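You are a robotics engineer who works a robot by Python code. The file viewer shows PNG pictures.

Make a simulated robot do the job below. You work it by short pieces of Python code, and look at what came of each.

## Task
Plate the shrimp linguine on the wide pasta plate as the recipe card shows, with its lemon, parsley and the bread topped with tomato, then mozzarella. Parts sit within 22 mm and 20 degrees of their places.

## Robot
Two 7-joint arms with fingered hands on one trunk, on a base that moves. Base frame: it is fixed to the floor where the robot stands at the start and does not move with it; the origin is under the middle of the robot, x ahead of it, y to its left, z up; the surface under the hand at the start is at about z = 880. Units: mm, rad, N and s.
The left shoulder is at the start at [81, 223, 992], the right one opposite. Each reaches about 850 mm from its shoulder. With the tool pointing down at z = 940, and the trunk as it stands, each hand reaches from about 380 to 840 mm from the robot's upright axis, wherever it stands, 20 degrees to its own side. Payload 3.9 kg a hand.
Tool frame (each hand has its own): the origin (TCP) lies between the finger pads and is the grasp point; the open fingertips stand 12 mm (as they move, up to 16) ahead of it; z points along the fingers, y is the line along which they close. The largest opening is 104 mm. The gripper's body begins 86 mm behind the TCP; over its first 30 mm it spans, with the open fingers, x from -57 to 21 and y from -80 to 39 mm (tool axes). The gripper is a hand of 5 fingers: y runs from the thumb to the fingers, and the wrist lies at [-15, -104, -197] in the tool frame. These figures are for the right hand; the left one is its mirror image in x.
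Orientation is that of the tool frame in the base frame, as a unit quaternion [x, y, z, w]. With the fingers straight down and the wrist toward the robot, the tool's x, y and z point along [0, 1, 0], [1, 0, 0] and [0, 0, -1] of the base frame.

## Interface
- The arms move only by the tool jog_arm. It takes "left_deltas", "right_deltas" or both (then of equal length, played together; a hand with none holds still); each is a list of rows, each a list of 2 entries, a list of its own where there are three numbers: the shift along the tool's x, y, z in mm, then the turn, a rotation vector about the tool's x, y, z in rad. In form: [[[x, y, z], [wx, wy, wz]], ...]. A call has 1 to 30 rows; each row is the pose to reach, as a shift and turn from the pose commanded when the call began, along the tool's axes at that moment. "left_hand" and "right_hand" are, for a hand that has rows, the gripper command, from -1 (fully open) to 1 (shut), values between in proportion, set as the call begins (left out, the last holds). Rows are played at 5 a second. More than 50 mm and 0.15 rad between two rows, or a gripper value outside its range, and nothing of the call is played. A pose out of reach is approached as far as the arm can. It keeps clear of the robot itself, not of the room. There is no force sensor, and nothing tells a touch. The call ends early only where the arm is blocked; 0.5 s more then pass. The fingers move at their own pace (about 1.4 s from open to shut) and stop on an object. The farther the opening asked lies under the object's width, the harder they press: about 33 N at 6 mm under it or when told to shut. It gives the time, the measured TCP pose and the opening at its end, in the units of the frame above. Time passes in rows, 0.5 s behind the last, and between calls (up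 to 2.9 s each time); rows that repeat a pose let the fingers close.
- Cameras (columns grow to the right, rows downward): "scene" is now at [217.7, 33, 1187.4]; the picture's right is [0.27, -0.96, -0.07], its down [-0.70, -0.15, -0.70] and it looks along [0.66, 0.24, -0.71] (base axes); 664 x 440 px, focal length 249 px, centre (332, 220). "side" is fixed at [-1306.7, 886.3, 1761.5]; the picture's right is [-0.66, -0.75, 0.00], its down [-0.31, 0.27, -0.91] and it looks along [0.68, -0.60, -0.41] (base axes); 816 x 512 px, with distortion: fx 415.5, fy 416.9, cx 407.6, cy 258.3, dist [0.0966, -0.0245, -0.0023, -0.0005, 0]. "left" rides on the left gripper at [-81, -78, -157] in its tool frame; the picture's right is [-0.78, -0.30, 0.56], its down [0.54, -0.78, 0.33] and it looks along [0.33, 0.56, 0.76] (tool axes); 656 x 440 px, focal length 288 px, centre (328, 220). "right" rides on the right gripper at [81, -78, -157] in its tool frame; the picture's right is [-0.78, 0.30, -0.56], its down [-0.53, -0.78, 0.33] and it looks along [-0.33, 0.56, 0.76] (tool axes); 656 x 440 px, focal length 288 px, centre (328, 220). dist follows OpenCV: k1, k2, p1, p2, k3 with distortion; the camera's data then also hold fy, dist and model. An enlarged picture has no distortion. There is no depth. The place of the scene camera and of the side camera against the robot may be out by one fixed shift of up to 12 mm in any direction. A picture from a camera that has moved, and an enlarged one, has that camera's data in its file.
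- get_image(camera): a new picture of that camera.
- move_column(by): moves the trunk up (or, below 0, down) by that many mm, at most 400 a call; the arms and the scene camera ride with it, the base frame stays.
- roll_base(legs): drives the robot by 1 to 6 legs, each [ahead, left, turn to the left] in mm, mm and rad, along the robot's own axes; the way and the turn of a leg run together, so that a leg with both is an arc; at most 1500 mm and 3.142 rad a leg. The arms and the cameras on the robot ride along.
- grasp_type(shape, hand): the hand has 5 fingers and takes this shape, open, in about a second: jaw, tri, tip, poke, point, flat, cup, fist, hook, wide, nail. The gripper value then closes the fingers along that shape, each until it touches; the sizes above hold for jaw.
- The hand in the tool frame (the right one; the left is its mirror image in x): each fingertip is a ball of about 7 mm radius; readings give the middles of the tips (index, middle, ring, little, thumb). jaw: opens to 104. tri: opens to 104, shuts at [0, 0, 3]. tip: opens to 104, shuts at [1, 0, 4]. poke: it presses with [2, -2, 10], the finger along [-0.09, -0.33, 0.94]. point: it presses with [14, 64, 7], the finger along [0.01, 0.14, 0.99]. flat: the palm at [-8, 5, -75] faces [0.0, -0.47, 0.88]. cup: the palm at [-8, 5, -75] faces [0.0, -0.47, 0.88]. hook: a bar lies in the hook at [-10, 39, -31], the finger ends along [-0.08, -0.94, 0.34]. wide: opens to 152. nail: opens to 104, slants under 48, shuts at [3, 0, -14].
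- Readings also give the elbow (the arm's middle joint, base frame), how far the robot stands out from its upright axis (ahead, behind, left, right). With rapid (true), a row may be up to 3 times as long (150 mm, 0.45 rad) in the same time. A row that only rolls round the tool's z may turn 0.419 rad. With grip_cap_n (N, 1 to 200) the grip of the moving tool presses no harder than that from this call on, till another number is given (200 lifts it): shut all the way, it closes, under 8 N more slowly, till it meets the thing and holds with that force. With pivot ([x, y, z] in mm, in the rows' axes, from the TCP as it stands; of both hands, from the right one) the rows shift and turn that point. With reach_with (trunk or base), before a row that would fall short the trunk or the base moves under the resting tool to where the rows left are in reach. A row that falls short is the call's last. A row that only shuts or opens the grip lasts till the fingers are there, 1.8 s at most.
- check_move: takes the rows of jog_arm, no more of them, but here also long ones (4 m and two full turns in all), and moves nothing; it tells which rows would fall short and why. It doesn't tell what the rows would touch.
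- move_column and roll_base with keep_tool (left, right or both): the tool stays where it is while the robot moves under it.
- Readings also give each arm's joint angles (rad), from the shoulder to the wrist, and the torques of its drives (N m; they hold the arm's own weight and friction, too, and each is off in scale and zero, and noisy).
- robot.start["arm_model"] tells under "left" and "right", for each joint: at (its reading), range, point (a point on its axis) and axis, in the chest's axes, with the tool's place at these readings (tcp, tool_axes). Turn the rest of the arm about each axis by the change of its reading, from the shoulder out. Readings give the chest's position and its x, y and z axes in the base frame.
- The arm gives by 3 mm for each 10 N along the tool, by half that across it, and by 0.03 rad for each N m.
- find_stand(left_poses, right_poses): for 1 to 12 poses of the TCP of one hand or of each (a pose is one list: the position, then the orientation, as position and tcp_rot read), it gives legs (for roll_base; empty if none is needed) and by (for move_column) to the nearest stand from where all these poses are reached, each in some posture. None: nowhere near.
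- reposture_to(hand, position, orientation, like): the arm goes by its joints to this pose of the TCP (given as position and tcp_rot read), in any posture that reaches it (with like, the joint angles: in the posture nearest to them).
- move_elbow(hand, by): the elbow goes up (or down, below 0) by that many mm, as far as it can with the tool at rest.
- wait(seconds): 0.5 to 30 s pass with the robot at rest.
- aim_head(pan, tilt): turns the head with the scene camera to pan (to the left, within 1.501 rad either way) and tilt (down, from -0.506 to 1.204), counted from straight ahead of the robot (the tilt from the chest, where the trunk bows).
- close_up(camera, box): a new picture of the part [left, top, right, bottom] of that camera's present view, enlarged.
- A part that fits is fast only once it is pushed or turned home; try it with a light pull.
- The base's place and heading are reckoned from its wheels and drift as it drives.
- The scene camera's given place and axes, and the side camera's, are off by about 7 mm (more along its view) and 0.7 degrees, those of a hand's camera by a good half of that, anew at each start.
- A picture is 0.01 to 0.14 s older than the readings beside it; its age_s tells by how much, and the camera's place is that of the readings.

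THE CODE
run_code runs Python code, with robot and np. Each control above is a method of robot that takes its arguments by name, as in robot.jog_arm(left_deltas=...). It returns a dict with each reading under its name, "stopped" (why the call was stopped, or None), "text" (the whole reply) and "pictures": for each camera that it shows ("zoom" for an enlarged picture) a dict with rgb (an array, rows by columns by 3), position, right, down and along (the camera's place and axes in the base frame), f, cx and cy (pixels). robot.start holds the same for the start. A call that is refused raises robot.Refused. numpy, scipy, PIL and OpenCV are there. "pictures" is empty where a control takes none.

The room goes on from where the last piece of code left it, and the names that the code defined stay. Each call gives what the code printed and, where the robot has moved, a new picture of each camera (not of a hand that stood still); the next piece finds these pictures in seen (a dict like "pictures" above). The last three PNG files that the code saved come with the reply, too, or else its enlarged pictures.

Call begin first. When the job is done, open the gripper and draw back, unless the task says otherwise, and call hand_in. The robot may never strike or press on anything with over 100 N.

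Request:
begin()

```text
The code runs in /workdir/runs/start0.
time: 0.0
left_position: [338.7, 510.1, 1154.5]
left_tcp_rot: [0.706, 0.708, 0.0, 0.0]
left_grip_width: 103.7
left_shape: jaw
left_fingertips: [[-6.8, 57.1, 3.0], [10.7, 59.3, 4.1], [27.7, 60.1, -0.5], [43.5, 56.4, -18.6], [0.3, -59.5, 1.8]]
left_joint angles: [0.759, 2.042, 0.253, 1.475, 2.028, -1.702, 0.03]
left_joint torques: [2.85, 12.13, 4.73, -1.92, -0.02, 0.8, 0.03]
left_elbow: [20.0, 513.7, 1138.2]
right_position: [433.3, 58.9, 1113.8]
right_tcp_rot: [0.707, 0.707, -0.001, 0.001]
right_grip_width: 103.5
right_shape: jaw
right_fingertips: [[6.0, 58.2, 2.7], [-10.3, 58.8, 4.1], [-28.4, 58.8, 0.2], [-43.0, 56.6, -18.5], [-0.1, -58.7, 1.3]]
right_joint angles: [2.505, 0.115, -1.278, 1.529, -1.545, 1.868, -1.719]
right_joint torques: [13.5, 3.44, 4.43, -3.82, -0.87, -0.24, 0.19]
right_elbow: [328.9, -241.8, 1203.6]
trunk travel left (down, up): [-125.0, 266.0]
robot x, y, heading: [-1.2, -0.6, -0.001]
stands out: [509.0, 440.0, 589.0, 304.0]
chest position: [42.7, 2.5, 1001.5]
chest axes: [[0.9683, -0.0006, -0.2498], [0.0, 1.0, -0.0023], [0.2498, 0.0023, 0.9683]]
head pan, tilt: [0.286, 0.552]
at 0 s; pictures: scene, right, left, side
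```

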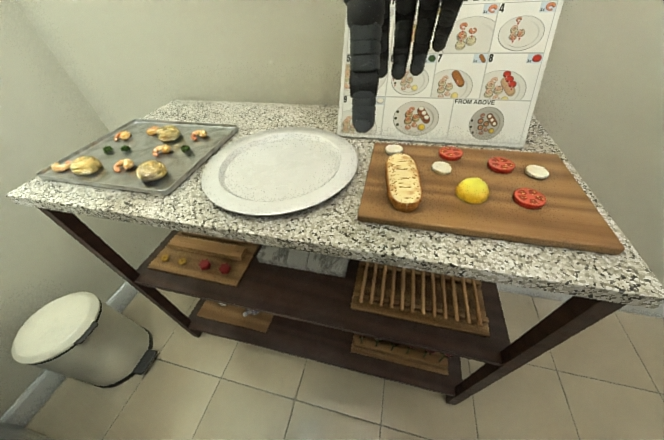

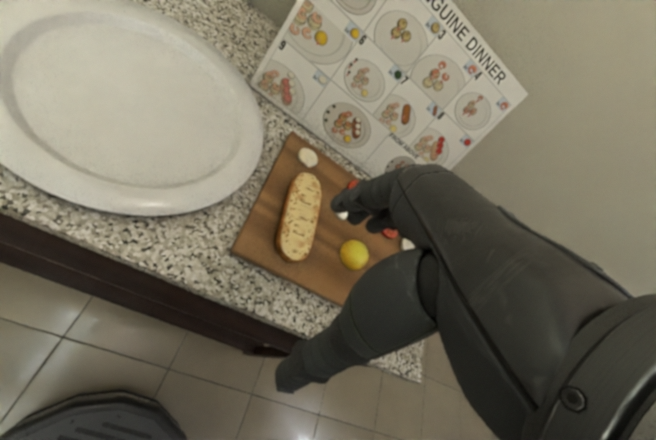

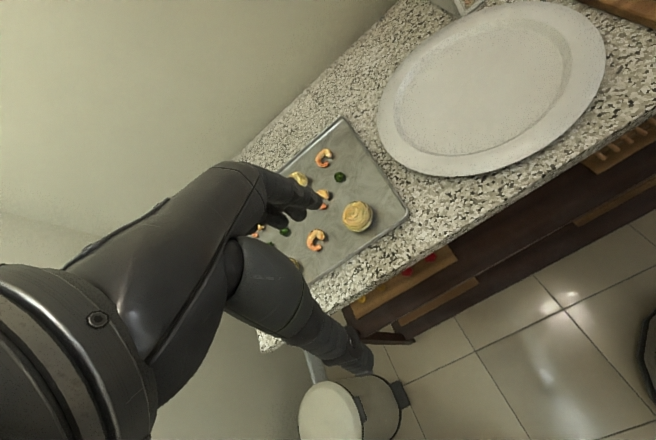

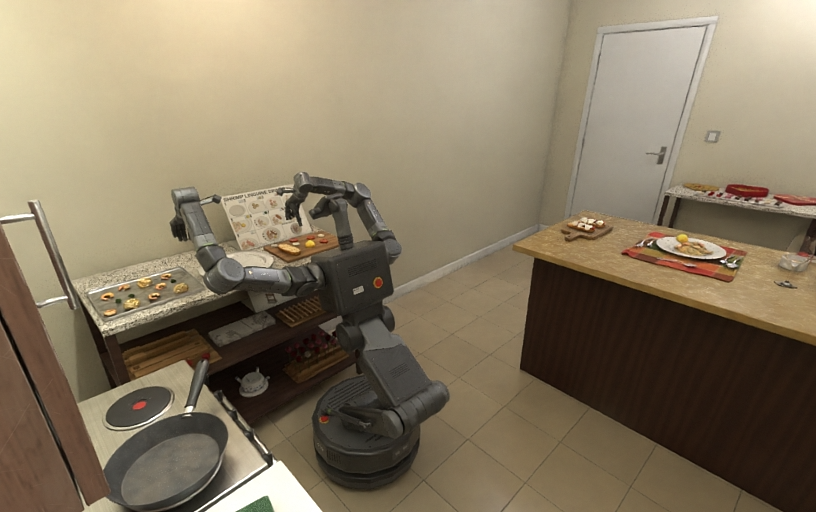

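```python
s=robot.start
for k,v in s.items():
    if k not in('pictures','text'): print(k,v)
for c,p in s['pictures'].items():
    print(c,{k:(v if k!='rgb' else v.shape) for k,v in p.items()})
r=robot.close_up(camera='right',box=[240,0,540,200])
print(r['text'])
```

```text
stopped None
time 0.0
left_position [338.7, 510.1, 1154.5]
left_tcp_rot [0.706, 0.708, 0.0, 0.0]
left_grip_width 103.7
left_shape jaw
left_fingertips [[-6.8, 57.1, 3.0], [10.7, 59.3, 4.1], [27.7, 60.1, -0.5], [43.5, 56.4, -18.6], [0.3, -59.5, 1.8]]
left_joint angles [0.759, 2.042, 0.253, 1.475, 2.028, -1.702, 0.03]
left_joint torques [2.85, 12.13, 4.73, -1.92, -0.02, 0.8, 0.03]
left_elbow [20.0, 513.7, 1138.2]
right_position [433.3, 58.9, 1113.8]
right_tcp_rot [0.707, 0.707, -0.001, 0.001]
right_grip_width 103.5
right_shape jaw
right_fingertips [[6.0, 58.2, 2.7], [-10.3, 58.8, 4.1], [-28.4, 58.8, 0.2], [-43.0, 56.6, -18.5], [-0.1, -58.7, 1.3]]
right_joint angles [2.505, 0.115, -1.278, 1.529, -1.545, 1.868, -1.719]
right_joint torques [13.5, 3.44, 4.43, -3.82, -0.87, -0.24, 0.19]
right_elbow [328.9, -241.8, 1203.6]
trunk travel left (down, up) [-125.0, 266.0]
robot x, y, heading [-1.2, -0.6, -0.001]
stands out [509.0, 440.0, 589.0, 304.0]
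chest position [42.7, 2.5, 1001.5]
chest axes [[0.9683, -0.0006, -0.2498], [0.0, 1.0, -0.0023], [0.2498, 0.0023, 0.9683]]
head pan, tilt [0.286, 0.552]
arm_model {'left': {'at': [0.75869, 2.04151, 0.25395, 1.47533, 2.02772, -1.701, 0.02932], 'range': [[-1.15192, 2.96706], [-0.40143, 2.56563], [-2.56563, 2.56563], [0.03491, 2.51327], [-2.86234, 2.86234], [-2.00713, 2.00713], [-3.00197, 3.00197]], 'point': [[38.8, 151.2, 0.8], [38.7, 220.7, 0.9], [8.0, 308.2, 33.4], [-52.8, 510.1, 125.9], [-10.2, 525.1, 213.8], [95.7, 518.9, 389.9], [138.8, 519.1, 355.7]], 'axis': [[0.0006, -1.0, -0.0023], [0.7251, -0.0011, 0.6887], [0.3129, -0.8903, -0.3309], [0.7759, 0.4405, -0.4515], [-0.5154, 0.0301, -0.8564], [-0.016, -0.9995, -0.0255], [-0.7826, -0.0033, 0.6225]], 'slides': [False, False, False, False, False, False, False], 'tcp': [246.3, 504.7, 225.0], 'tool_axes': [[-0.0022, 1.0, 0.0025], [0.9681, 0.0015, 0.2504], [0.2504, 0.003, -0.9681]]}, 'right': {'at': [2.5049, 0.11554, -1.27758, 1.52856, -1.54444, 1.8682, -1.71845], 'range': [[-1.15192, 2.96706], [-0.40143, 2.56563], [-2.56563, 2.56563], [0.03491, 2.51327], [-2.86234, 2.86234], [-2.00713, 2.00713], [-3.00197, 3.00197]], 'point': [[38.9, -155.9, 0.1], [39.0, -225.4, -0.1], [96.9, -236.8, 78.4], [228.8, -244.6, 266.9], [227.0, -156.3, 311.3], [197.6, 37.9, 372.2], [240.6, 38.1, 337.9]], 'axis': [[0.0006, -1.0, -0.0023], [0.8047, 0.0018, -0.5937], [0.5898, -0.1167, 0.7991], [-0.79, -0.2888, 0.5409], [-0.1427, 0.9445, 0.296], [-0.6169, 0.149, -0.7728], [0.7818, 0.0032, -0.6235]], 'slides': [False, False, False, False, False, False, False], 'tcp': [347.9, 53.6, 207.2], 'tool_axes': [[-0.0013, 1.0, 0.0034], [0.9685, 0.0004, 0.2491], [0.2491, 0.0037, -0.9685]]}}
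scene {'position': array([ 217.7,   33. , 1187.4]), 'right': array([ 0.2738, -0.9593, -0.0684]), 'down': array([-0.6995, -0.1499, -0.6987]), 'along': array([ 0.6601,  0.2392, -0.7121]), 'f': 249.0, 'cx': 332.0, 'cy': 220.0, 'age_s': 0.039, 'rgb': (440, 664, 3)}
right {'position': array([ 355.8,  139.8, 1271. ]), 'right': array([ 0.2984, -0.7751,  0.5569]), 'down': array([-0.7765, -0.5364, -0.3306]), 'along': array([ 0.555 , -0.3338, -0.7619]), 'f': 287.6, 'cx': 328.0, 'cy': 220.0, 'age_s': 0.031, 'rgb': (440, 656, 3)}
left {'position': array([ 261.8,  428.5, 1312.2]), 'right': array([-0.2941, -0.7774, -0.5561]), 'down': array([-0.7781,  0.5327, -0.3332]), 'along': array([ 0.5552,  0.3347, -0.7614]), 'f': 287.6, 'cx': 328.0, 'cy': 220.0, 'age_s': 0.034, 'rgb': (440, 656, 3)}
side {'position': array([-1306.7,   886.3,  1761.5]), 'right': array([-0.6617, -0.7498,  0.    ]), 'down': array([-0.3084,  0.2722, -0.9115]), 'along': array([ 0.6834, -0.6031, -0.4113]), 'f': 415.5, 'cx': 407.6, 'cy': 258.3, 'fy': 416.9, 'dist': array([ 0.0966, -0.0245, -0.0023, -0.0005,  0.    ]), 'model': 'radial', 'age_s': 0.028, 'rgb': (512, 816, 3)}
2.19 times; it has an f, cx and cy of its own
at 0 s; pictures: 002_zoom.png
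```

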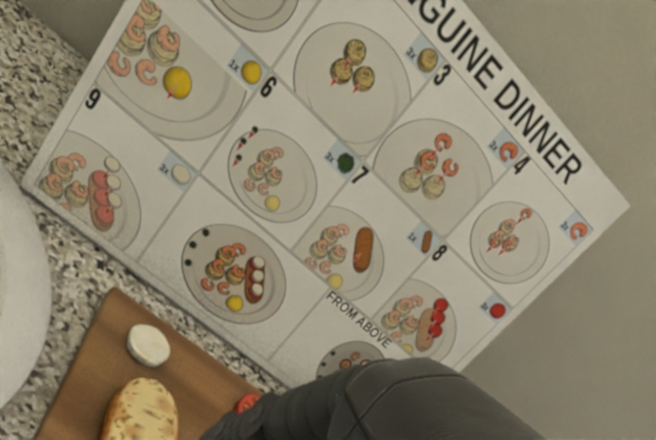

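```python
import numpy as np, cv2, pickle, os
from PIL import Image
from scipy.spatial.transform import Rotation as Rot
np.set_printoptions(precision=2,suppress=True,linewidth=150)
S={'r':robot.start}
def upd(r):
    if 'left_position' in r and 'right_position' in r: S['r']=r
    return r
def pose(h):
    r=S['r']; return np.array(r[h+'_position'],float),Rot.from_quat(r[h+'_tcp_rot'])
def rows_for(h,wps,step=40,astep=0.12,p0R0=None):
    p0,R0=pose(h) if p0R0 is None else p0R0
    rows=[];pp,RR=p0,R0
    for p,R in wps:
        p=np.array(p,float)
        if R is None: R=RR
        dv=(RR.inv()*R).as_rotvec()
        n=max(1,int(np.ceil(max(np.linalg.norm(p-pp)/step,np.linalg.norm(dv)/astep))))
        for i in range(1,n+1):
            pi=pp+(p-pp)*i/n; Ri=RR*Rot.from_rotvec(dv*i/n)
            rows.append([R0.inv().apply(pi-p0).tolist(),(R0.inv()*Ri).as_rotvec().tolist()])
        pp,RR=p,R
    return rows
def st(h=None):
    r=S['r']
    for hh in ([h] if h else ['left','right']):
        print(hh,r[hh+'_position'],r[hh+'_tcp_rot'],'w',r[hh+'_grip_width'],'J',r[hh+'_joint angles'],'elb',r[hh+'_elbow'])
    print('stopped',r['stopped'],'t',r['time'])
def move(h,p,R=None,grip=None,step=40,astep=0.12,via=None,**kw):
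    wps=(via or [])+[(p,R)]
    rows=rows_for(h,wps,step,astep)
    assert len(rows)<=30,len(rows)
    a={h+'_deltas':rows}
    if grip is not None:a[h+'_hand']=grip
    r=upd(robot.jog_arm(**a,**kw))
    if r['stopped']: print('STOPPED',r['stopped'])
    return r
def check(h,p,R=None,via=None):
    rows=rows_for(h,(via or [])+[(p,R)],100,0.3)
    r=robot.check_move(**{h+'_deltas':rows}); print(r['text']); return r
def ray(pic,u,v):
    d=pic['along']+pic['right']*(u-pic['cx'])/pic['f']+pic['down']*(v-pic['cy'])/pic['f']
    return np.array(pic['position']),d/np.linalg.norm(d)
def onz(pic,u,v,z):
    o,d=ray(pic,u,v); return o+d*(z-o[2])/d[2]
def proj(pic,P):
    d=np.array(P,float)-pic['position']; z=d@pic['along']
    return np.stack([pic['cx']+pic['f']*(d@pic['right'])/z,pic['cy']+pic['f']*(d@pic['down'])/z],-1)
def tri(obs):
    A=np.zeros((3,3));b=np.zeros(3)
    for pic,u,v in obs:
        o,d=ray(pic,u,v);M=np.eye(3)-np.outer(d,d);A+=M;b+=M@o
    P=np.linalg.solve(A,b)
    return P,[float(np.linalg.norm(proj(pic,P)-[u,v])) for pic,u,v in obs]
def save(a,n): Image.fromarray(np.ascontiguousarray(a).astype(np.uint8)).save(n)
def zoom(cam,box):
    return robot.close_up(camera=cam,box=[int(b) for b in box])['pictures']['zoom']
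def img(cam):
    return robot.get_image(camera=cam)['pictures'][cam]
DOWN=Rot.from_matrix(np.array([[0,1,0],[1,0,0],[0,0,-1.]]).T)
def Rz(deg): return Rot.from_euler('z',deg,degrees=True)
check('right',[400,-230,1130],DOWN)
r=move('right',[400,-230,1130],DOWN); st()
print(r['text'])
```

```text
every row is in reach
right fingertips at the last pose, as now bent (base frame): [[457.0, -225.0, 1128.0], [458.0, -242.0, 1127.0], [458.0, -259.0, 1130.0], [456.0, -274.0, 1149.0], [340.0, -231.0, 1129.0]]
left [338.2, 509.9, 1154.6] [0.706, 0.708, -0.001, 0.0] w 103.7 J [0.759, 2.04, 0.253, 1.47, 2.028, -1.703, 0.026] elb [19.9, 513.4, 1130.9]
right [399.4, -228.4, 1130.1] [0.706, 0.708, 0.0, -0.002] w 103.5 J [2.576, 0.93, -1.244, 1.902, -1.365, 1.934, -2.121] elb [230.8, -474.4, 1143.3]
stopped None t 2.9
time: 2.9
left_position: [338.2, 509.9, 1154.6]
left_tcp_rot: [0.706, 0.708, -0.001, 0.0]
left_grip_width: 103.7
left_shape: jaw
left_fingertips: [[-6.8, 57.1, 3.0], [10.7, 59.3, 4.1], [27.7, 60.1, -0.5], [43.5, 56.4, -18.6], [0.3, -59.5, 1.8]]
left_joint angles: [0.759, 2.04, 0.253, 1.47, 2.028, -1.703, 0.026]
left_joint torques: [2.57, 12.5, 4.71, -1.95, -0.02, 0.8, 0.03]
left_elbow: [19.9, 513.4, 1130.9]
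right_position: [399.4, -228.4, 1130.1]
right_tcp_rot: [0.706, 0.708, 0.0, -0.002]
right_grip_width: 103.5
right_shape: jaw
right_fingertips: [[6.0, 58.2, 2.7], [-10.3, 58.8, 4.1], [-28.4, 58.8, 0.2], [-43.0, 56.6, -18.5], [-0.1, -58.7, 1.3]]
right_joint angles: [2.576, 0.93, -1.244, 1.902, -1.365, 1.934, -2.121]
right_joint torques: [10.73, -3.99, 3.86, -4.07, -0.68, -0.42, 0.2]
right_elbow: [230.8, -474.4, 1143.3]
right joints allow a turn about the tool's z of: [0.698, -0.873]
trunk travel left (down, up): [-125.0, 266.0]
robot x, y, heading: [-1.2, -0.6, -0.001]
stands out: [475.0, 440.0, 589.0, 547.0]
chest position: [43.5, 1.3, 1000.7]
chest axes: [[0.9683, -0.0002, -0.2499], [0.0, 1.0, -0.0009], [0.2499, 0.0008, 0.9683]]
head pan, tilt: [0.286, 0.552]
at 3 s; pictures: scene, right, side
```

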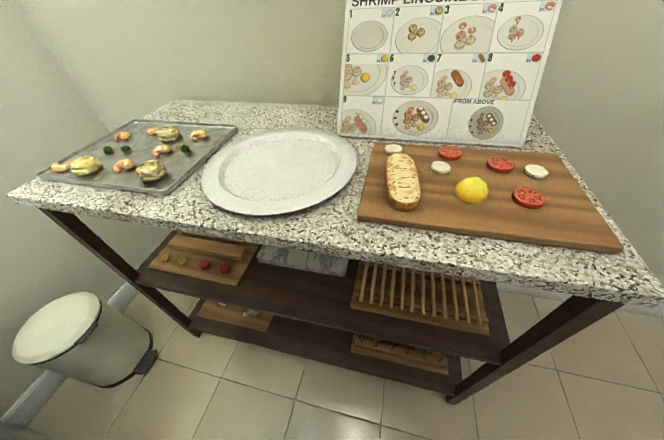

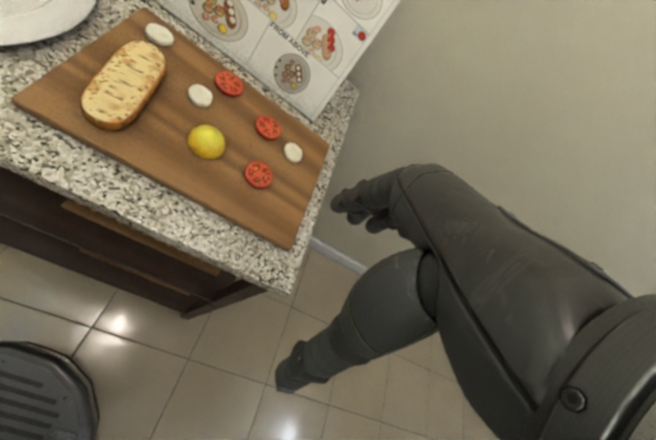

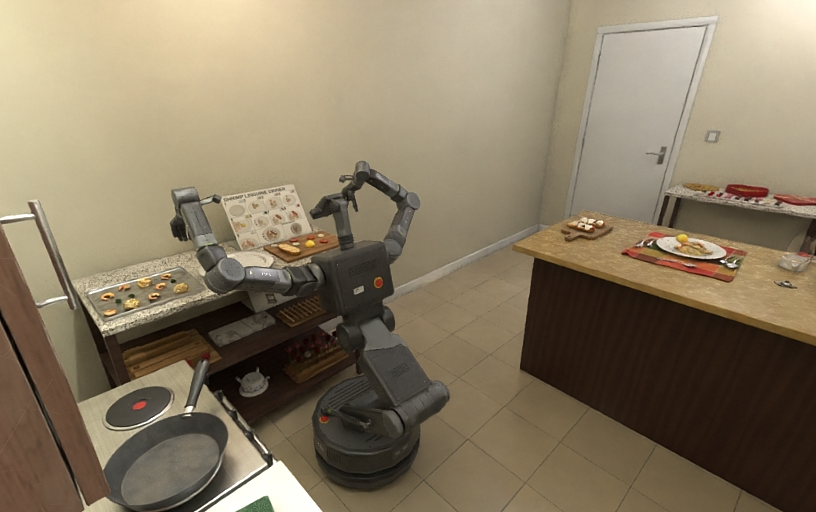

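```python
P0=dict(seen)
r=upd(robot.aim_head(pan=-0.05,tilt=0.25))
p=img('scene'); save(p['rgb'],'a.png')
```

```text
at 4 s; pictures: scene, side, a.png
```

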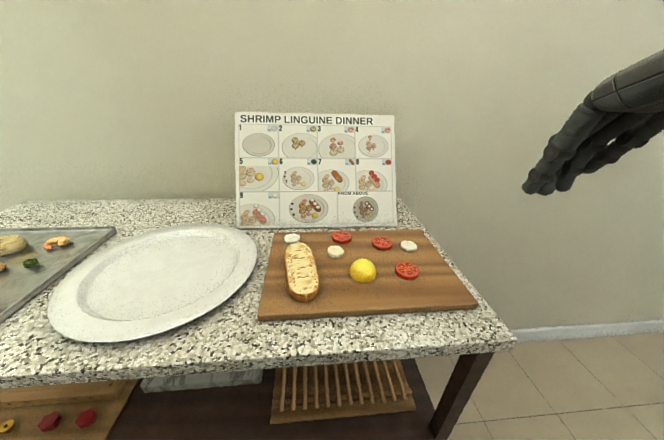

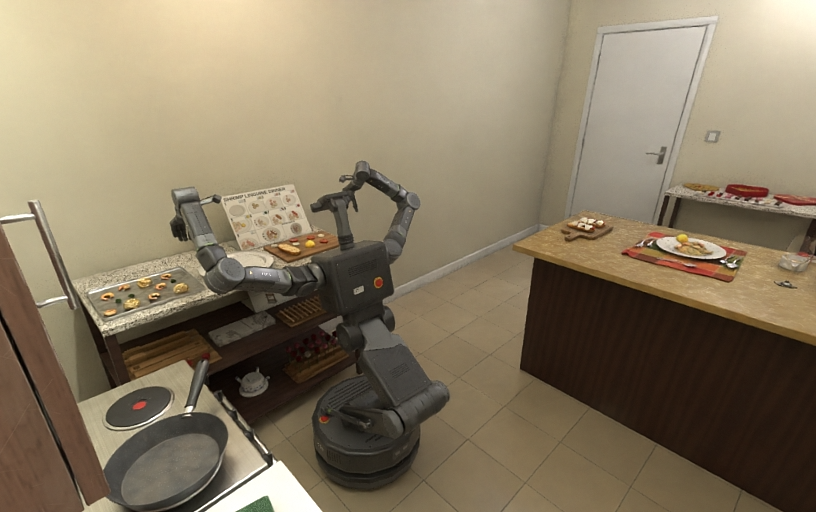

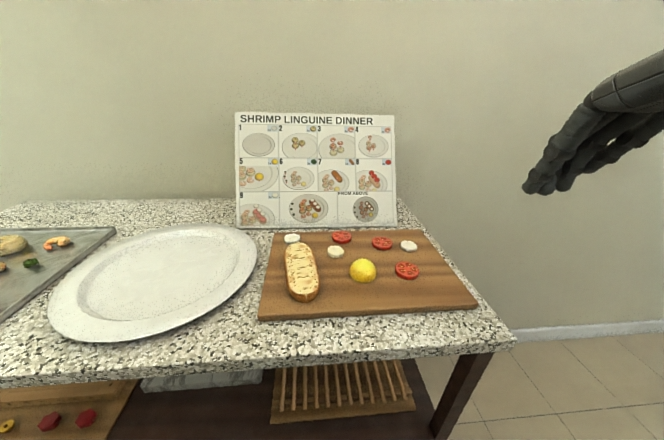

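```python
P1=dict(seen)
z0=zoom('scene',[225,108,410,231]); 
z1=zoom('scene',[232,120,342,193])
z2=zoom('scene',[290,120,400,193])
```

```text
at 4 s; pictures: 009_zoom.png, 010_zoom.png, 011_zoom.png
```

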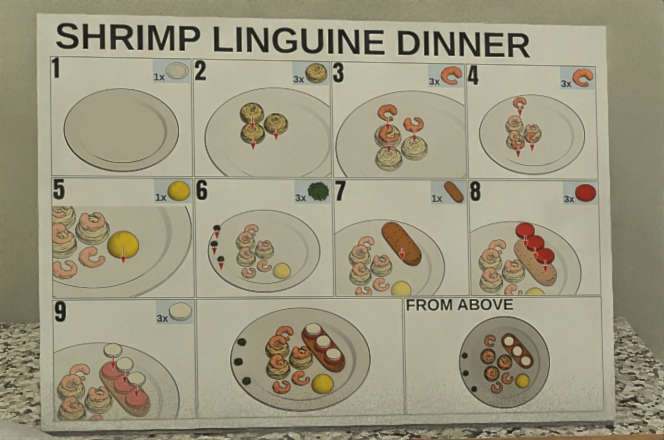

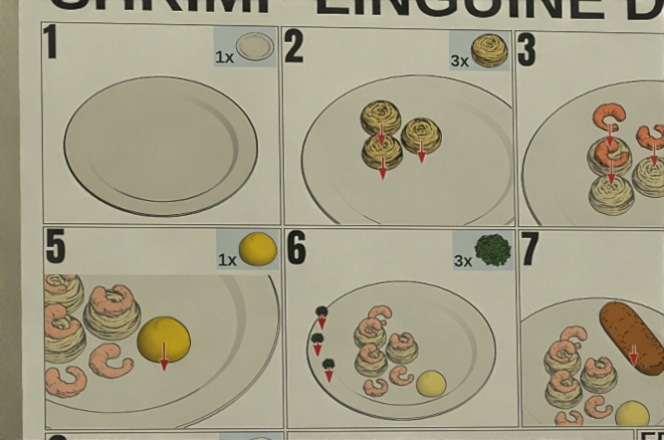

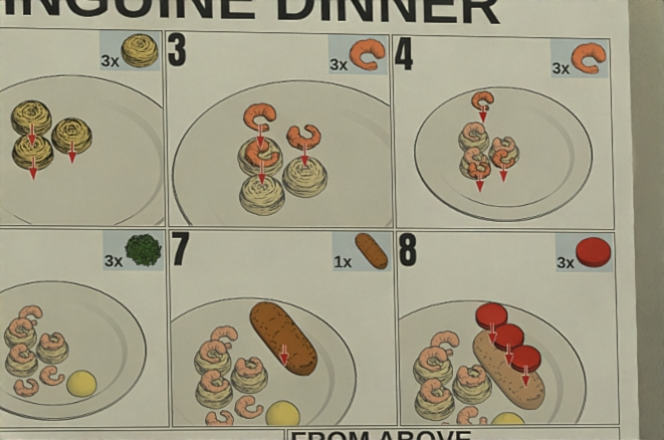

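```python
z3=zoom('scene',[232,158,342,231])
z4=zoom('scene',[290,158,400,231])
```

```text
at 4 s; pictures: 012_zoom.png, 013_zoom.png
```

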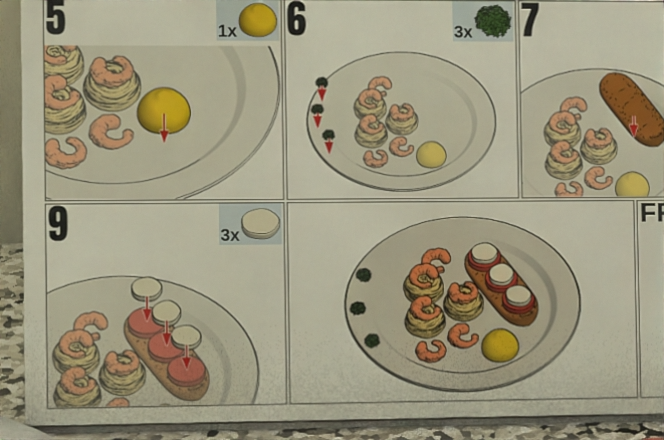

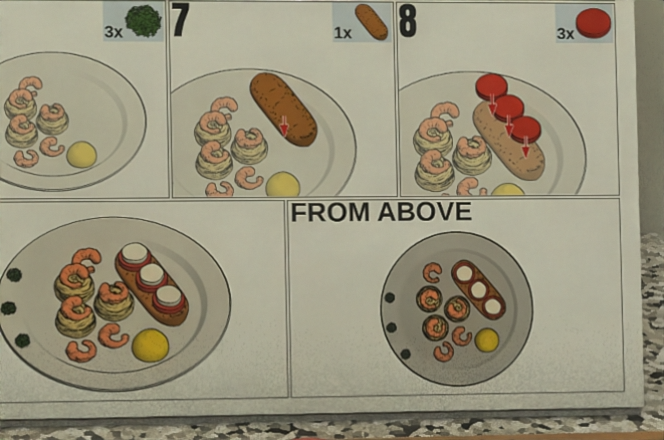

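```python
sc=P0['scene']; s1=P1['scene']; R0=robot.start['pictures']['right']; L0=robot.start['pictures']['left']; R1=P0['right']
print('card TR',tri([(s1,394,115),(R0,527,94)]))
print('card BL',tri([(s1,237,229),(R0,251,82)]), onz(s1,237,229,880))
print('card BR',tri([(s1,398,227),(R1,312,120)]), onz(s1,398,227,880))
print('lemon',tri([(s1,362,270),(R1,206,141),(R0,354,254),(sc,472,190)]))
print('board FL',tri([(s1,258,317),(R1,13,99),(R0,232,249),(sc,358,217)]))
print('tom',tri([(s1,407,269),(R1,258,174),(sc,529,197)]))
print('nest',tri([(L0,357,215),(sc,151,169)]))
print('shr',tri([(L0,324,158),(sc,199,134)]))
print('shr',tri([(L0,316,240),(sc,123,165)]))
for u,v in [(201,180),(270,215),(358,160),(290,128),(240,140)]: print(onz(sc,u,v,905))
for u,v in [(8,195),(660,295),(175,100)]: print('table',onz(sc,u,v,880))
```

```text
card TR (array([ 965.85, -212.22, 1143.51]), [0.3387161786390877, 0.6054050325422482])
card BL (array([784.78, 204.61, 892.27]), [0.8355346760570467, 1.1888799104157155]) [808.45 211.78 880.  ]
card BR (array([ 790.07, -208.03,  892.34]), [0.8421298169878869, 1.1293589566676219]) [ 807.7  -216.26  880.  ]
lemon (array([591.  , -84.71, 911.25]), [2.6644636418491703, 2.4471778170447966, 0.3018633176568673, 0.8670708619329193])
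board FL (array([498.75,  89.43, 901.37]), [3.357675133539319, 3.5334628172036995, 1.4887679813623205, 0.7983364721582435])
tom (array([ 597.78, -171.84,  905.88]), [2.2917614575109533, 1.4076247484667868, 1.3661705431927407])
nest (array([536.74, 551.13, 907.18]), [2.9622831301664676, 2.436948936579932])
shr (array([716.54, 569.33, 894.09]), [3.083623123196825, 2.4194704798796463])
shr (array([545.77, 646.92, 900.45]), [2.9087592448817103, 2.4692901728303256])
[532.28 416.54 905.  ]
[468.57 231.13 905.  ]
[656.41 121.39 905.  ]
[774.22 323.   905.  ]
[696.29 423.9  905.  ]
table [425.86 869.27 880.  ]
table [ 462.62 -292.09  880.  ]
table [982.11 881.51 880.  ]
at 4 s; pictures: none, as the robot has not moved
```

```python
check('right',[640,-190,1060],DOWN)
r=move('right',[640,-190,1060],DOWN); st('right')
p=img('right'); P2={'right':p}
print(proj(p,[815,-130,935]))
```

```text
every row is in reach
right fingertips at the last pose, as now bent (base frame): [[698.0, -187.0, 1058.0], [699.0, -204.0, 1057.0], [698.0, -221.0, 1061.0], [696.0, -236.0, 1080.0], [581.0, -193.0, 1059.0]]
right [638.9, -192.8, 1062.2] [0.706, 0.708, 0.0, -0.002] w 103.9 J [2.302, 0.592, -1.452, 1.299, -1.71, 1.555, -2.442] elb [334.6, -389.8, 1118.7]
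stopped None t 5.9
[274.84 146.18]
at 6 s; pictures: scene, right, side
```

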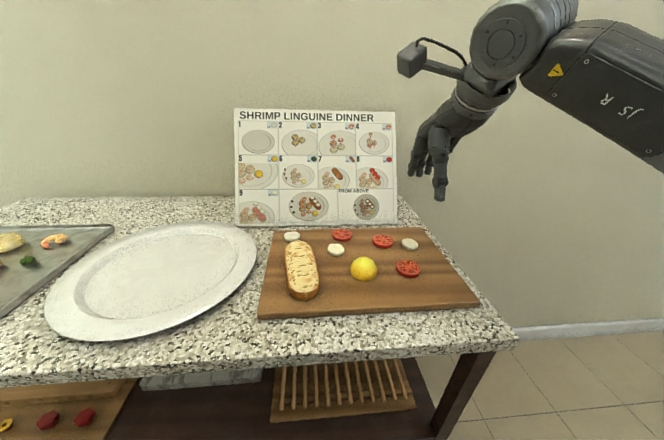

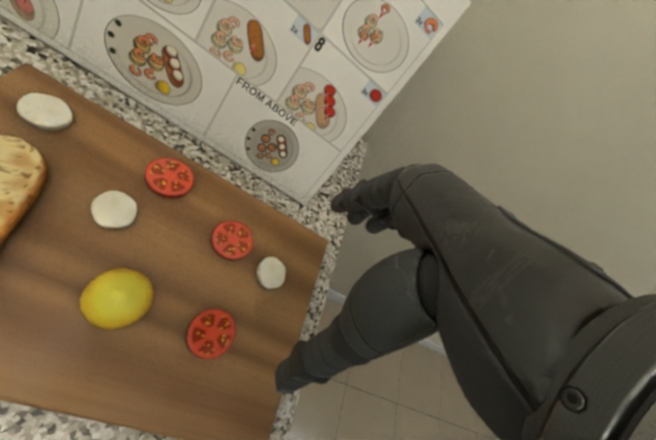

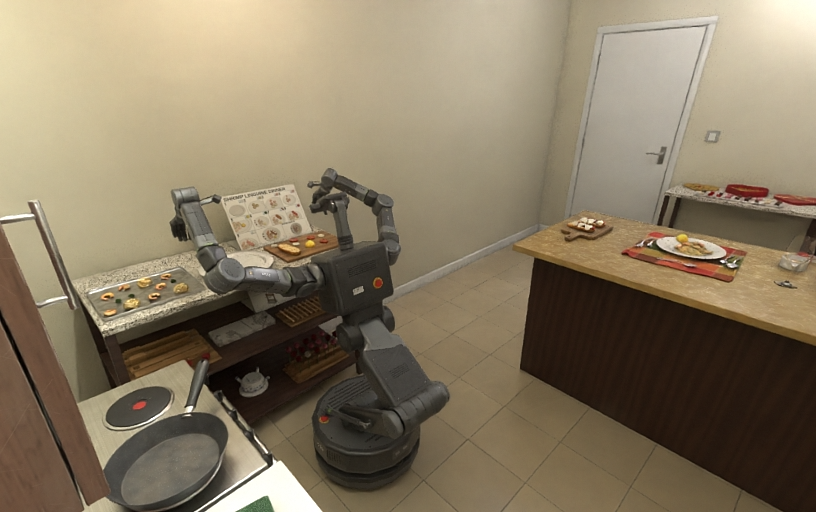

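```python
zA=zoom('right',[205,98,339,188])
zB=zoom('right',[80,0,240,107])
cBL=np.array([784.8,204.6,892.3]);cBR=np.array([790.1,-208,892.3]);cTR=np.array([965.9,-212.2,1143.5])
cu=(cBR-cBL)/np.linalg.norm(cBR-cBL); cv_=cTR-cBR; cv_-=cu*(cv_@cu); cv_/=np.linalg.norm(cv_)
def rect(pic,O,U,V,ur,vr,s):
    us=np.arange(ur[0],ur[1],1/s);vs=np.arange(vr[1],vr[0],-1/s)
    G=O+us[None,:,None]*U+vs[:,None,None]*V
    m=proj(pic,G).astype(np.float32)
    return cv2.remap(pic['rgb'],m[...,0]-0.5,m[...,1]-0.5,cv2.INTER_CUBIC)
A=rect(zA,cBL,cu,cv_,(280,390),(0,110),9); save(A,'a.png')
B=rect(zB,cBL,cu,cv_,(110,260),(0,110),7); save(B,'b.png')
```

```text
at 6 s; pictures: a.png, b.png
```

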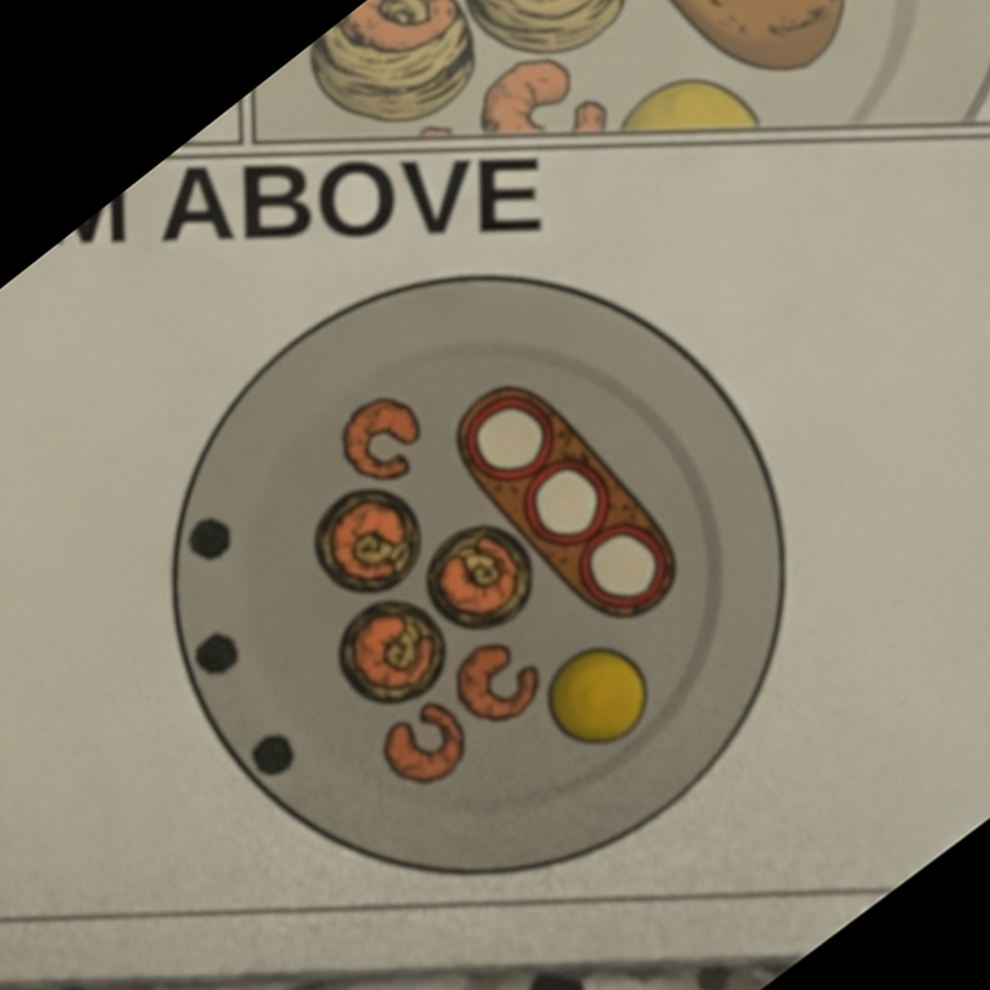

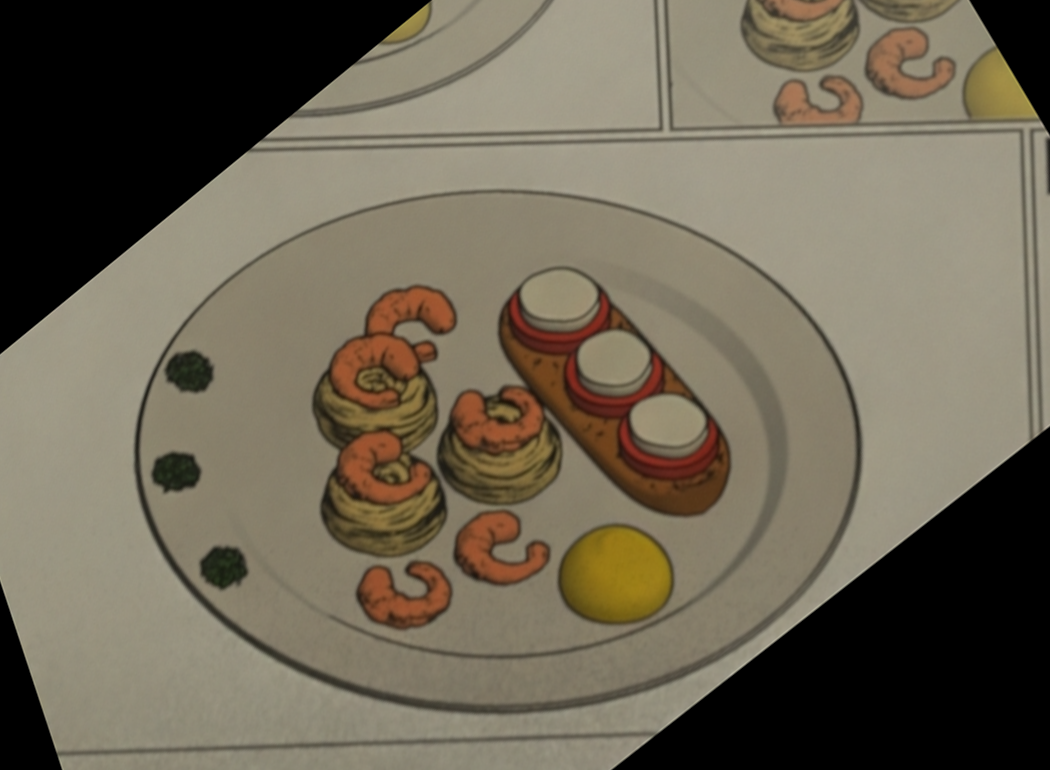

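```python
cardA=A.copy(); cardB=B.copy()
r=move('right',[480,-280,1100],DOWN)
upd(robot.aim_head(pan=0.9,tilt=0.6)); pa=img('scene'); save(pa['rgb'],'a.png')
upd(robot.aim_head(pan=0.0,tilt=1.1)); pb=img('scene'); 
for z in (200,250,300): print(onz(R0,140,396,z),onz(R0,60,400,z))
print(S['r']['text'])
```

```text
[262.87  14.51 200.  ] [205.31 177.78 200.  ]
[267.21  20.36 250.  ] [212.33 176.01 250.  ]
[271.55  26.21 300.  ] [219.36 174.23 300.  ]
time: 10.7
left_position: [338.5, 509.1, 1155.0]
left_tcp_rot: [0.706, 0.708, -0.001, 0.0]
left_grip_width: 103.7
left_shape: jaw
left_fingertips: [[-6.8, 57.1, 3.0], [10.7, 59.3, 4.1], [27.7, 60.1, -0.5], [43.5, 56.4, -18.6], [0.3, -59.5, 1.8]]
left_joint angles: [0.759, 2.04, 0.253, 1.47, 2.028, -1.703, 0.024]
left_joint torques: [2.64, 12.25, 4.74, -1.88, -0.03, 0.81, 0.04]
left_elbow: [24.4, 511.0, 1135.7]
right_position: [479.3, -279.7, 1098.3]
right_tcp_rot: [0.711, 0.704, -0.001, 0.002]
right_grip_width: 103.9
right_shape: jaw
right_fingertips: [[6.0, 58.2, 2.7], [-10.3, 58.8, 4.1], [-28.4, 58.8, 0.2], [-43.0, 56.6, -18.5], [-0.1, -58.7, 1.3]]
right_joint angles: [2.452, 1.002, -1.332, 1.785, -1.538, 1.792, -2.351]
right_joint torques: [11.99, -4.5, 4.6, -3.24, -0.64, -0.62, 0.22]
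right_elbow: [235.0, -491.5, 1110.8]
trunk travel left (down, up): [-125.0, 266.0]
robot x, y, heading: [-1.2, -0.6, -0.001]
stands out: [554.0, 440.0, 588.0, 561.0]
chest position: [42.6, 0.6, 1001.1]
chest axes: [[0.968, -0.0002, -0.2509], [0.0, 1.0, -0.0007], [0.2509, 0.0006, 0.968]]
head pan, tilt: [0.002, 1.1]
at 11 s; pictures: scene, right, side, a.png
```

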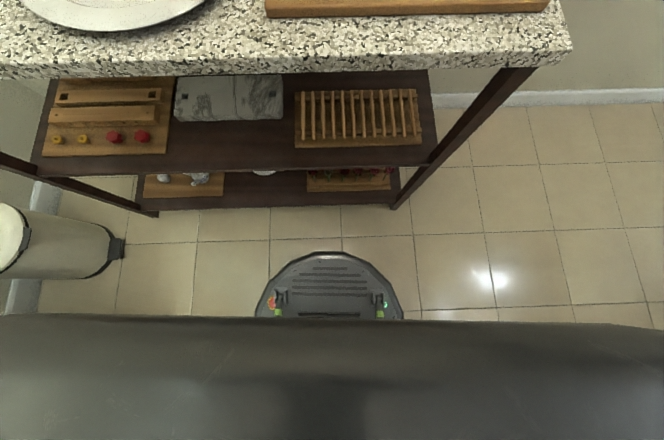

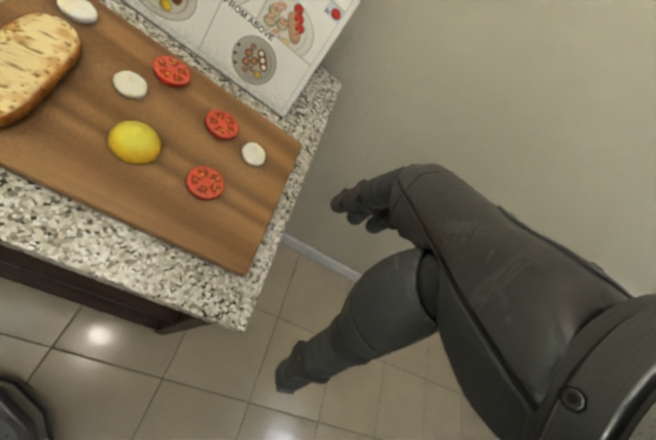

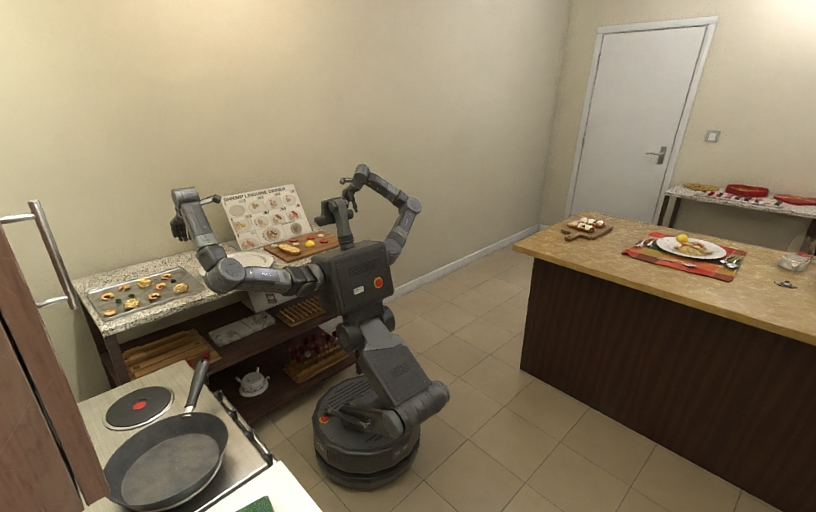

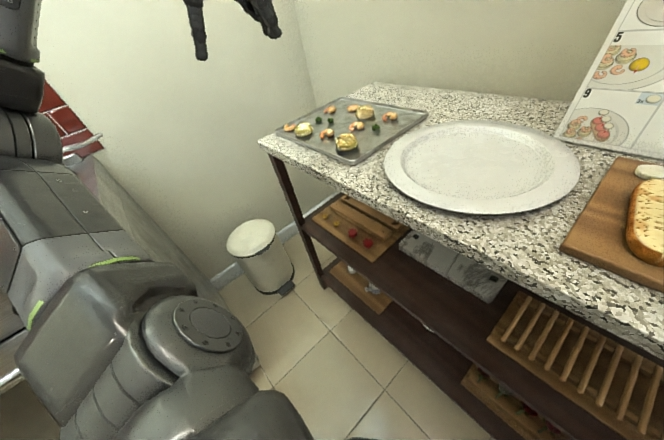

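```python
sd=seen['side']
def ray_side(u,v):
    K=np.array([[sd['f'],0,sd['cx']],[0,sd['fy'],sd['cy']],[0,0,1]])
    x,y=cv2.undistortPoints(np.array([[[u,v]]],float),K,sd['dist'])[0,0]
    return sd['cx']+x*sd['f'],sd['cy']+y*sd['f']
for u,v in [(272,460),(322,510),(200,360),(72,402)]:
    print(onz(sd,*ray_side(u,v),900))
print('bin pedal',onz(pb,120,248,20),onz(pa,287,290,20))
print('legs',onz(pb,156,215,0),onz(pb,395,208,0), 'base front',onz(pb,328,252,200))
print('counter',onz(pa,258,367,0),onz(pa,103,150,900))
```

```text
[-540.78  644.19  900.  ]
[-728.67  618.73  900.  ]
[-29.45 649.18 900.  ]
[ 13.2  959.47 900.  ]
bin pedal [293.84 957.63  20.  ] [267.64 966.11  20.  ]
legs [452.03 833.14   0.  ] [ 487.44 -299.25    0.  ] base front [260.62  15.73 200.  ]
counter [-43.29 736.15   0.  ] [  -7.37 1401.23  900.  ]
at 11 s; pictures: none, as the robot has not moved
```

```python
check('left',[520,560,1080],DOWN)
r=move('left',[520,560,1080],DOWN); st('left')
upd(robot.aim_head(pan=1.5,tilt=0.5)); pa=img('scene')
z=zoom('side',[60,300,340,480])
```

```text
every row is in reach
left fingertips at the last pose, as now bent (base frame): [[578.0, 554.0, 1079.0], [579.0, 571.0, 1078.0], [580.0, 588.0, 1082.0], [577.0, 603.0, 1101.0], [461.0, 560.0, 1079.0]]
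left [520.2, 558.6, 1081.8] [0.706, 0.708, -0.002, 0.0] w 103.6 J [-0.003, 2.143, 0.44, 1.065, 2.154, -1.302, -0.213] elb [146.2, 496.2, 1165.4]
stopped None t 13.1
at 15 s; pictures: scene, left, side, 030_zoom.png
```

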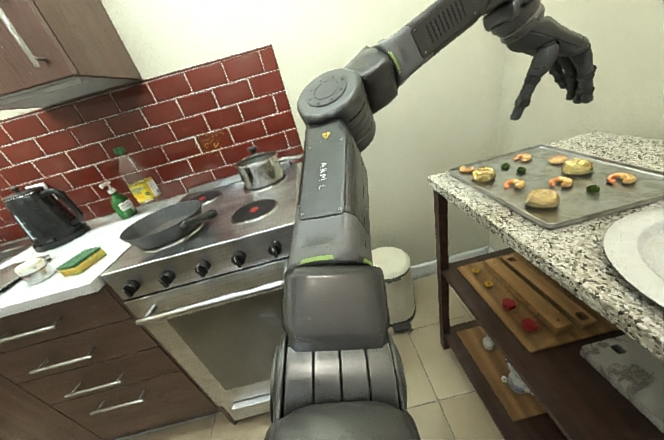

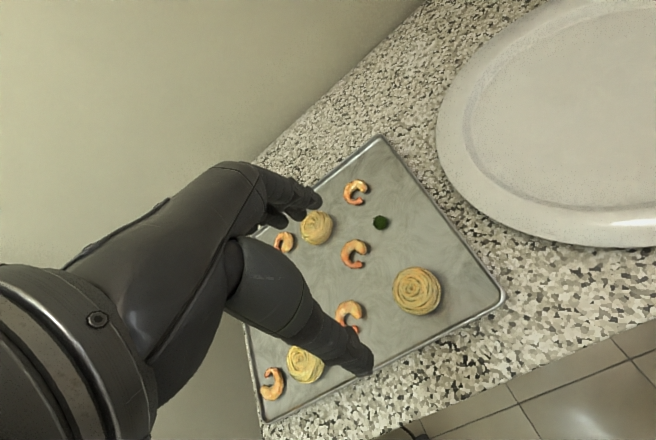

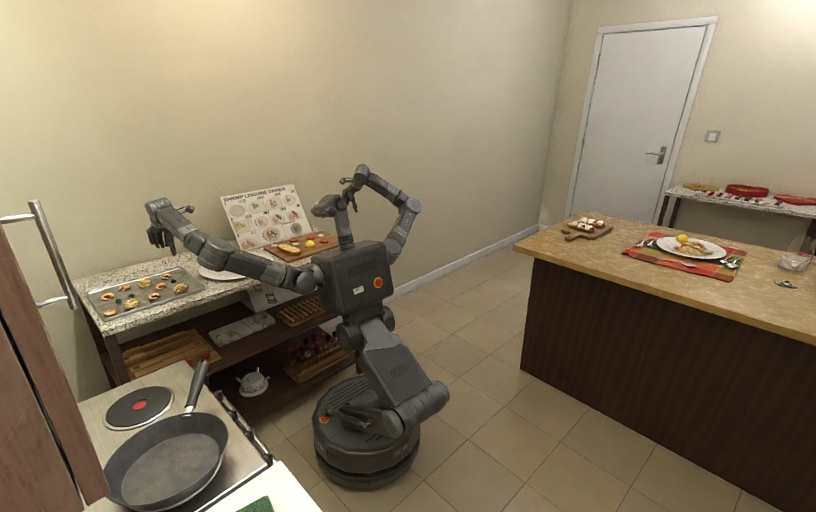

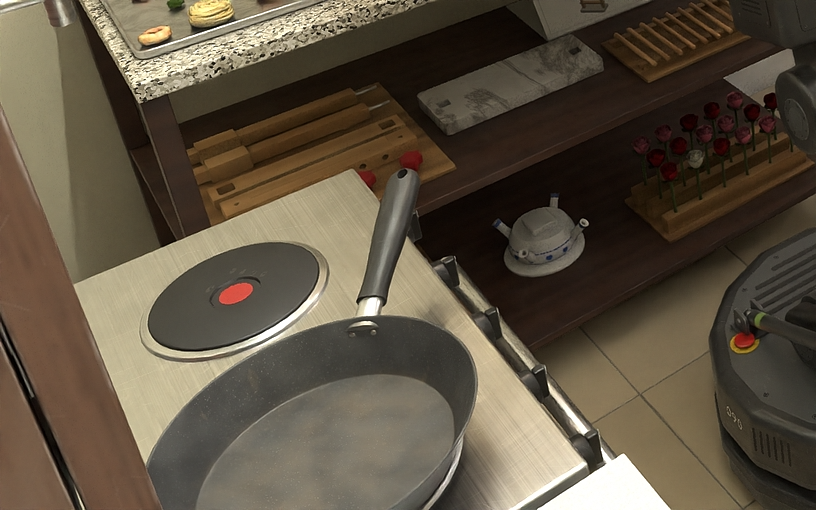

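```python
print('handle',tri([(pa,215,213),(sd,*ray_side(204,361))]))
print('stove corner',tri([(pa,103,277),(sd,*ray_side(262,466))]))
L1=seen['left']
for n,(u,v) in dict(n1=(417,290),n2=(316,227),n3=(304,362),s1=(356,192),s2=(354,253),s3=(350,315),s4=(284,242),s5=(272,383),p1=(381,222)).items(): print(n,onz(L1,u,v,900))
for uv in [(381,135),(505,298),(264,422)]: print('tray',onz(L1,*uv,900))
```

```text
handle (array([-186.88,  673.51, 1004.35]), [2.5643120101780634, 2.2607688986766457])
stove corner (array([-554.79,  673.04,  916.76]), [0.2451099318887514, 0.2922275673084416])
n1 [534.47 550.58 900.  ]
n2 [692.03 648.58 900.  ]
n3 [517.92 731.44 900.  ]
s1 [703.75 565.48 900.  ]
s2 [618.03 605.75 900.  ]
s3 [544.88 643.32 900.  ]
s4 [703.94 714.75 900.  ]
s5 [511.55 793.31 900.  ]
p1 [636.85 552.17 900.  ]
tray [767.   490.69 900.  ]
tray [488.87 475.81 900.  ]
tray [471.28 819.01 900.  ]
at 15 s; pictures: none, as the robot has not moved
```

```python
upd(robot.aim_head(pan=0.0,tilt=0.6))
r=upd(robot.roll_base(legs=[[60,230,0]])); print(r['text'])
```

```text
time: 19.6
left_position: [580.5, 786.5, 1082.8]
left_tcp_rot: [0.706, 0.709, -0.001, 0.0]
left_grip_width: 103.6
left_shape: jaw
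left_fingertips: [[-6.8, 57.1, 3.0], [10.7, 59.3, 4.1], [27.7, 60.1, -0.5], [43.5, 56.4, -18.6], [0.3, -59.5, 1.8]]
left_joint angles: [-0.005, 2.143, 0.44, 1.063, 2.154, -1.304, -0.213]
left_joint torques: [9.1, 13.83, 5.28, -2.48, 0.12, 0.85, 0.04]
left_elbow: [204.5, 717.5, 1166.7]
right_position: [539.7, -51.1, 1098.1]
right_tcp_rot: [0.709, 0.705, 0.0, 0.002]
right_grip_width: 103.9
right_shape: jaw
right_fingertips: [[6.0, 58.2, 2.7], [-10.3, 58.8, 4.1], [-28.4, 58.8, 0.2], [-43.0, 56.6, -18.5], [-0.1, -58.7, 1.3]]
right_joint angles: [2.454, 1.004, -1.332, 1.787, -1.538, 1.794, -2.349]
right_joint torques: [11.88, -4.08, 4.67, -2.72, -0.69, -0.75, 0.18]
right_elbow: [295.3, -259.6, 1110.1]
trunk travel left (down, up): [-124.0, 267.0]
robot x, y, heading: [61.7, 225.1, -0.0]
stands out: [597.0, 440.0, 621.0, 561.0]
chest position: [105.6, 226.0, 1001.2]
chest axes: [[0.9678, 0.0023, -0.2515], [-0.0024, 1.0, -0.0005], [0.2515, 0.0011, 0.9678]]
head pan, tilt: [0.002, 0.6]
at 20 s; pictures: scene, right, left, side
```

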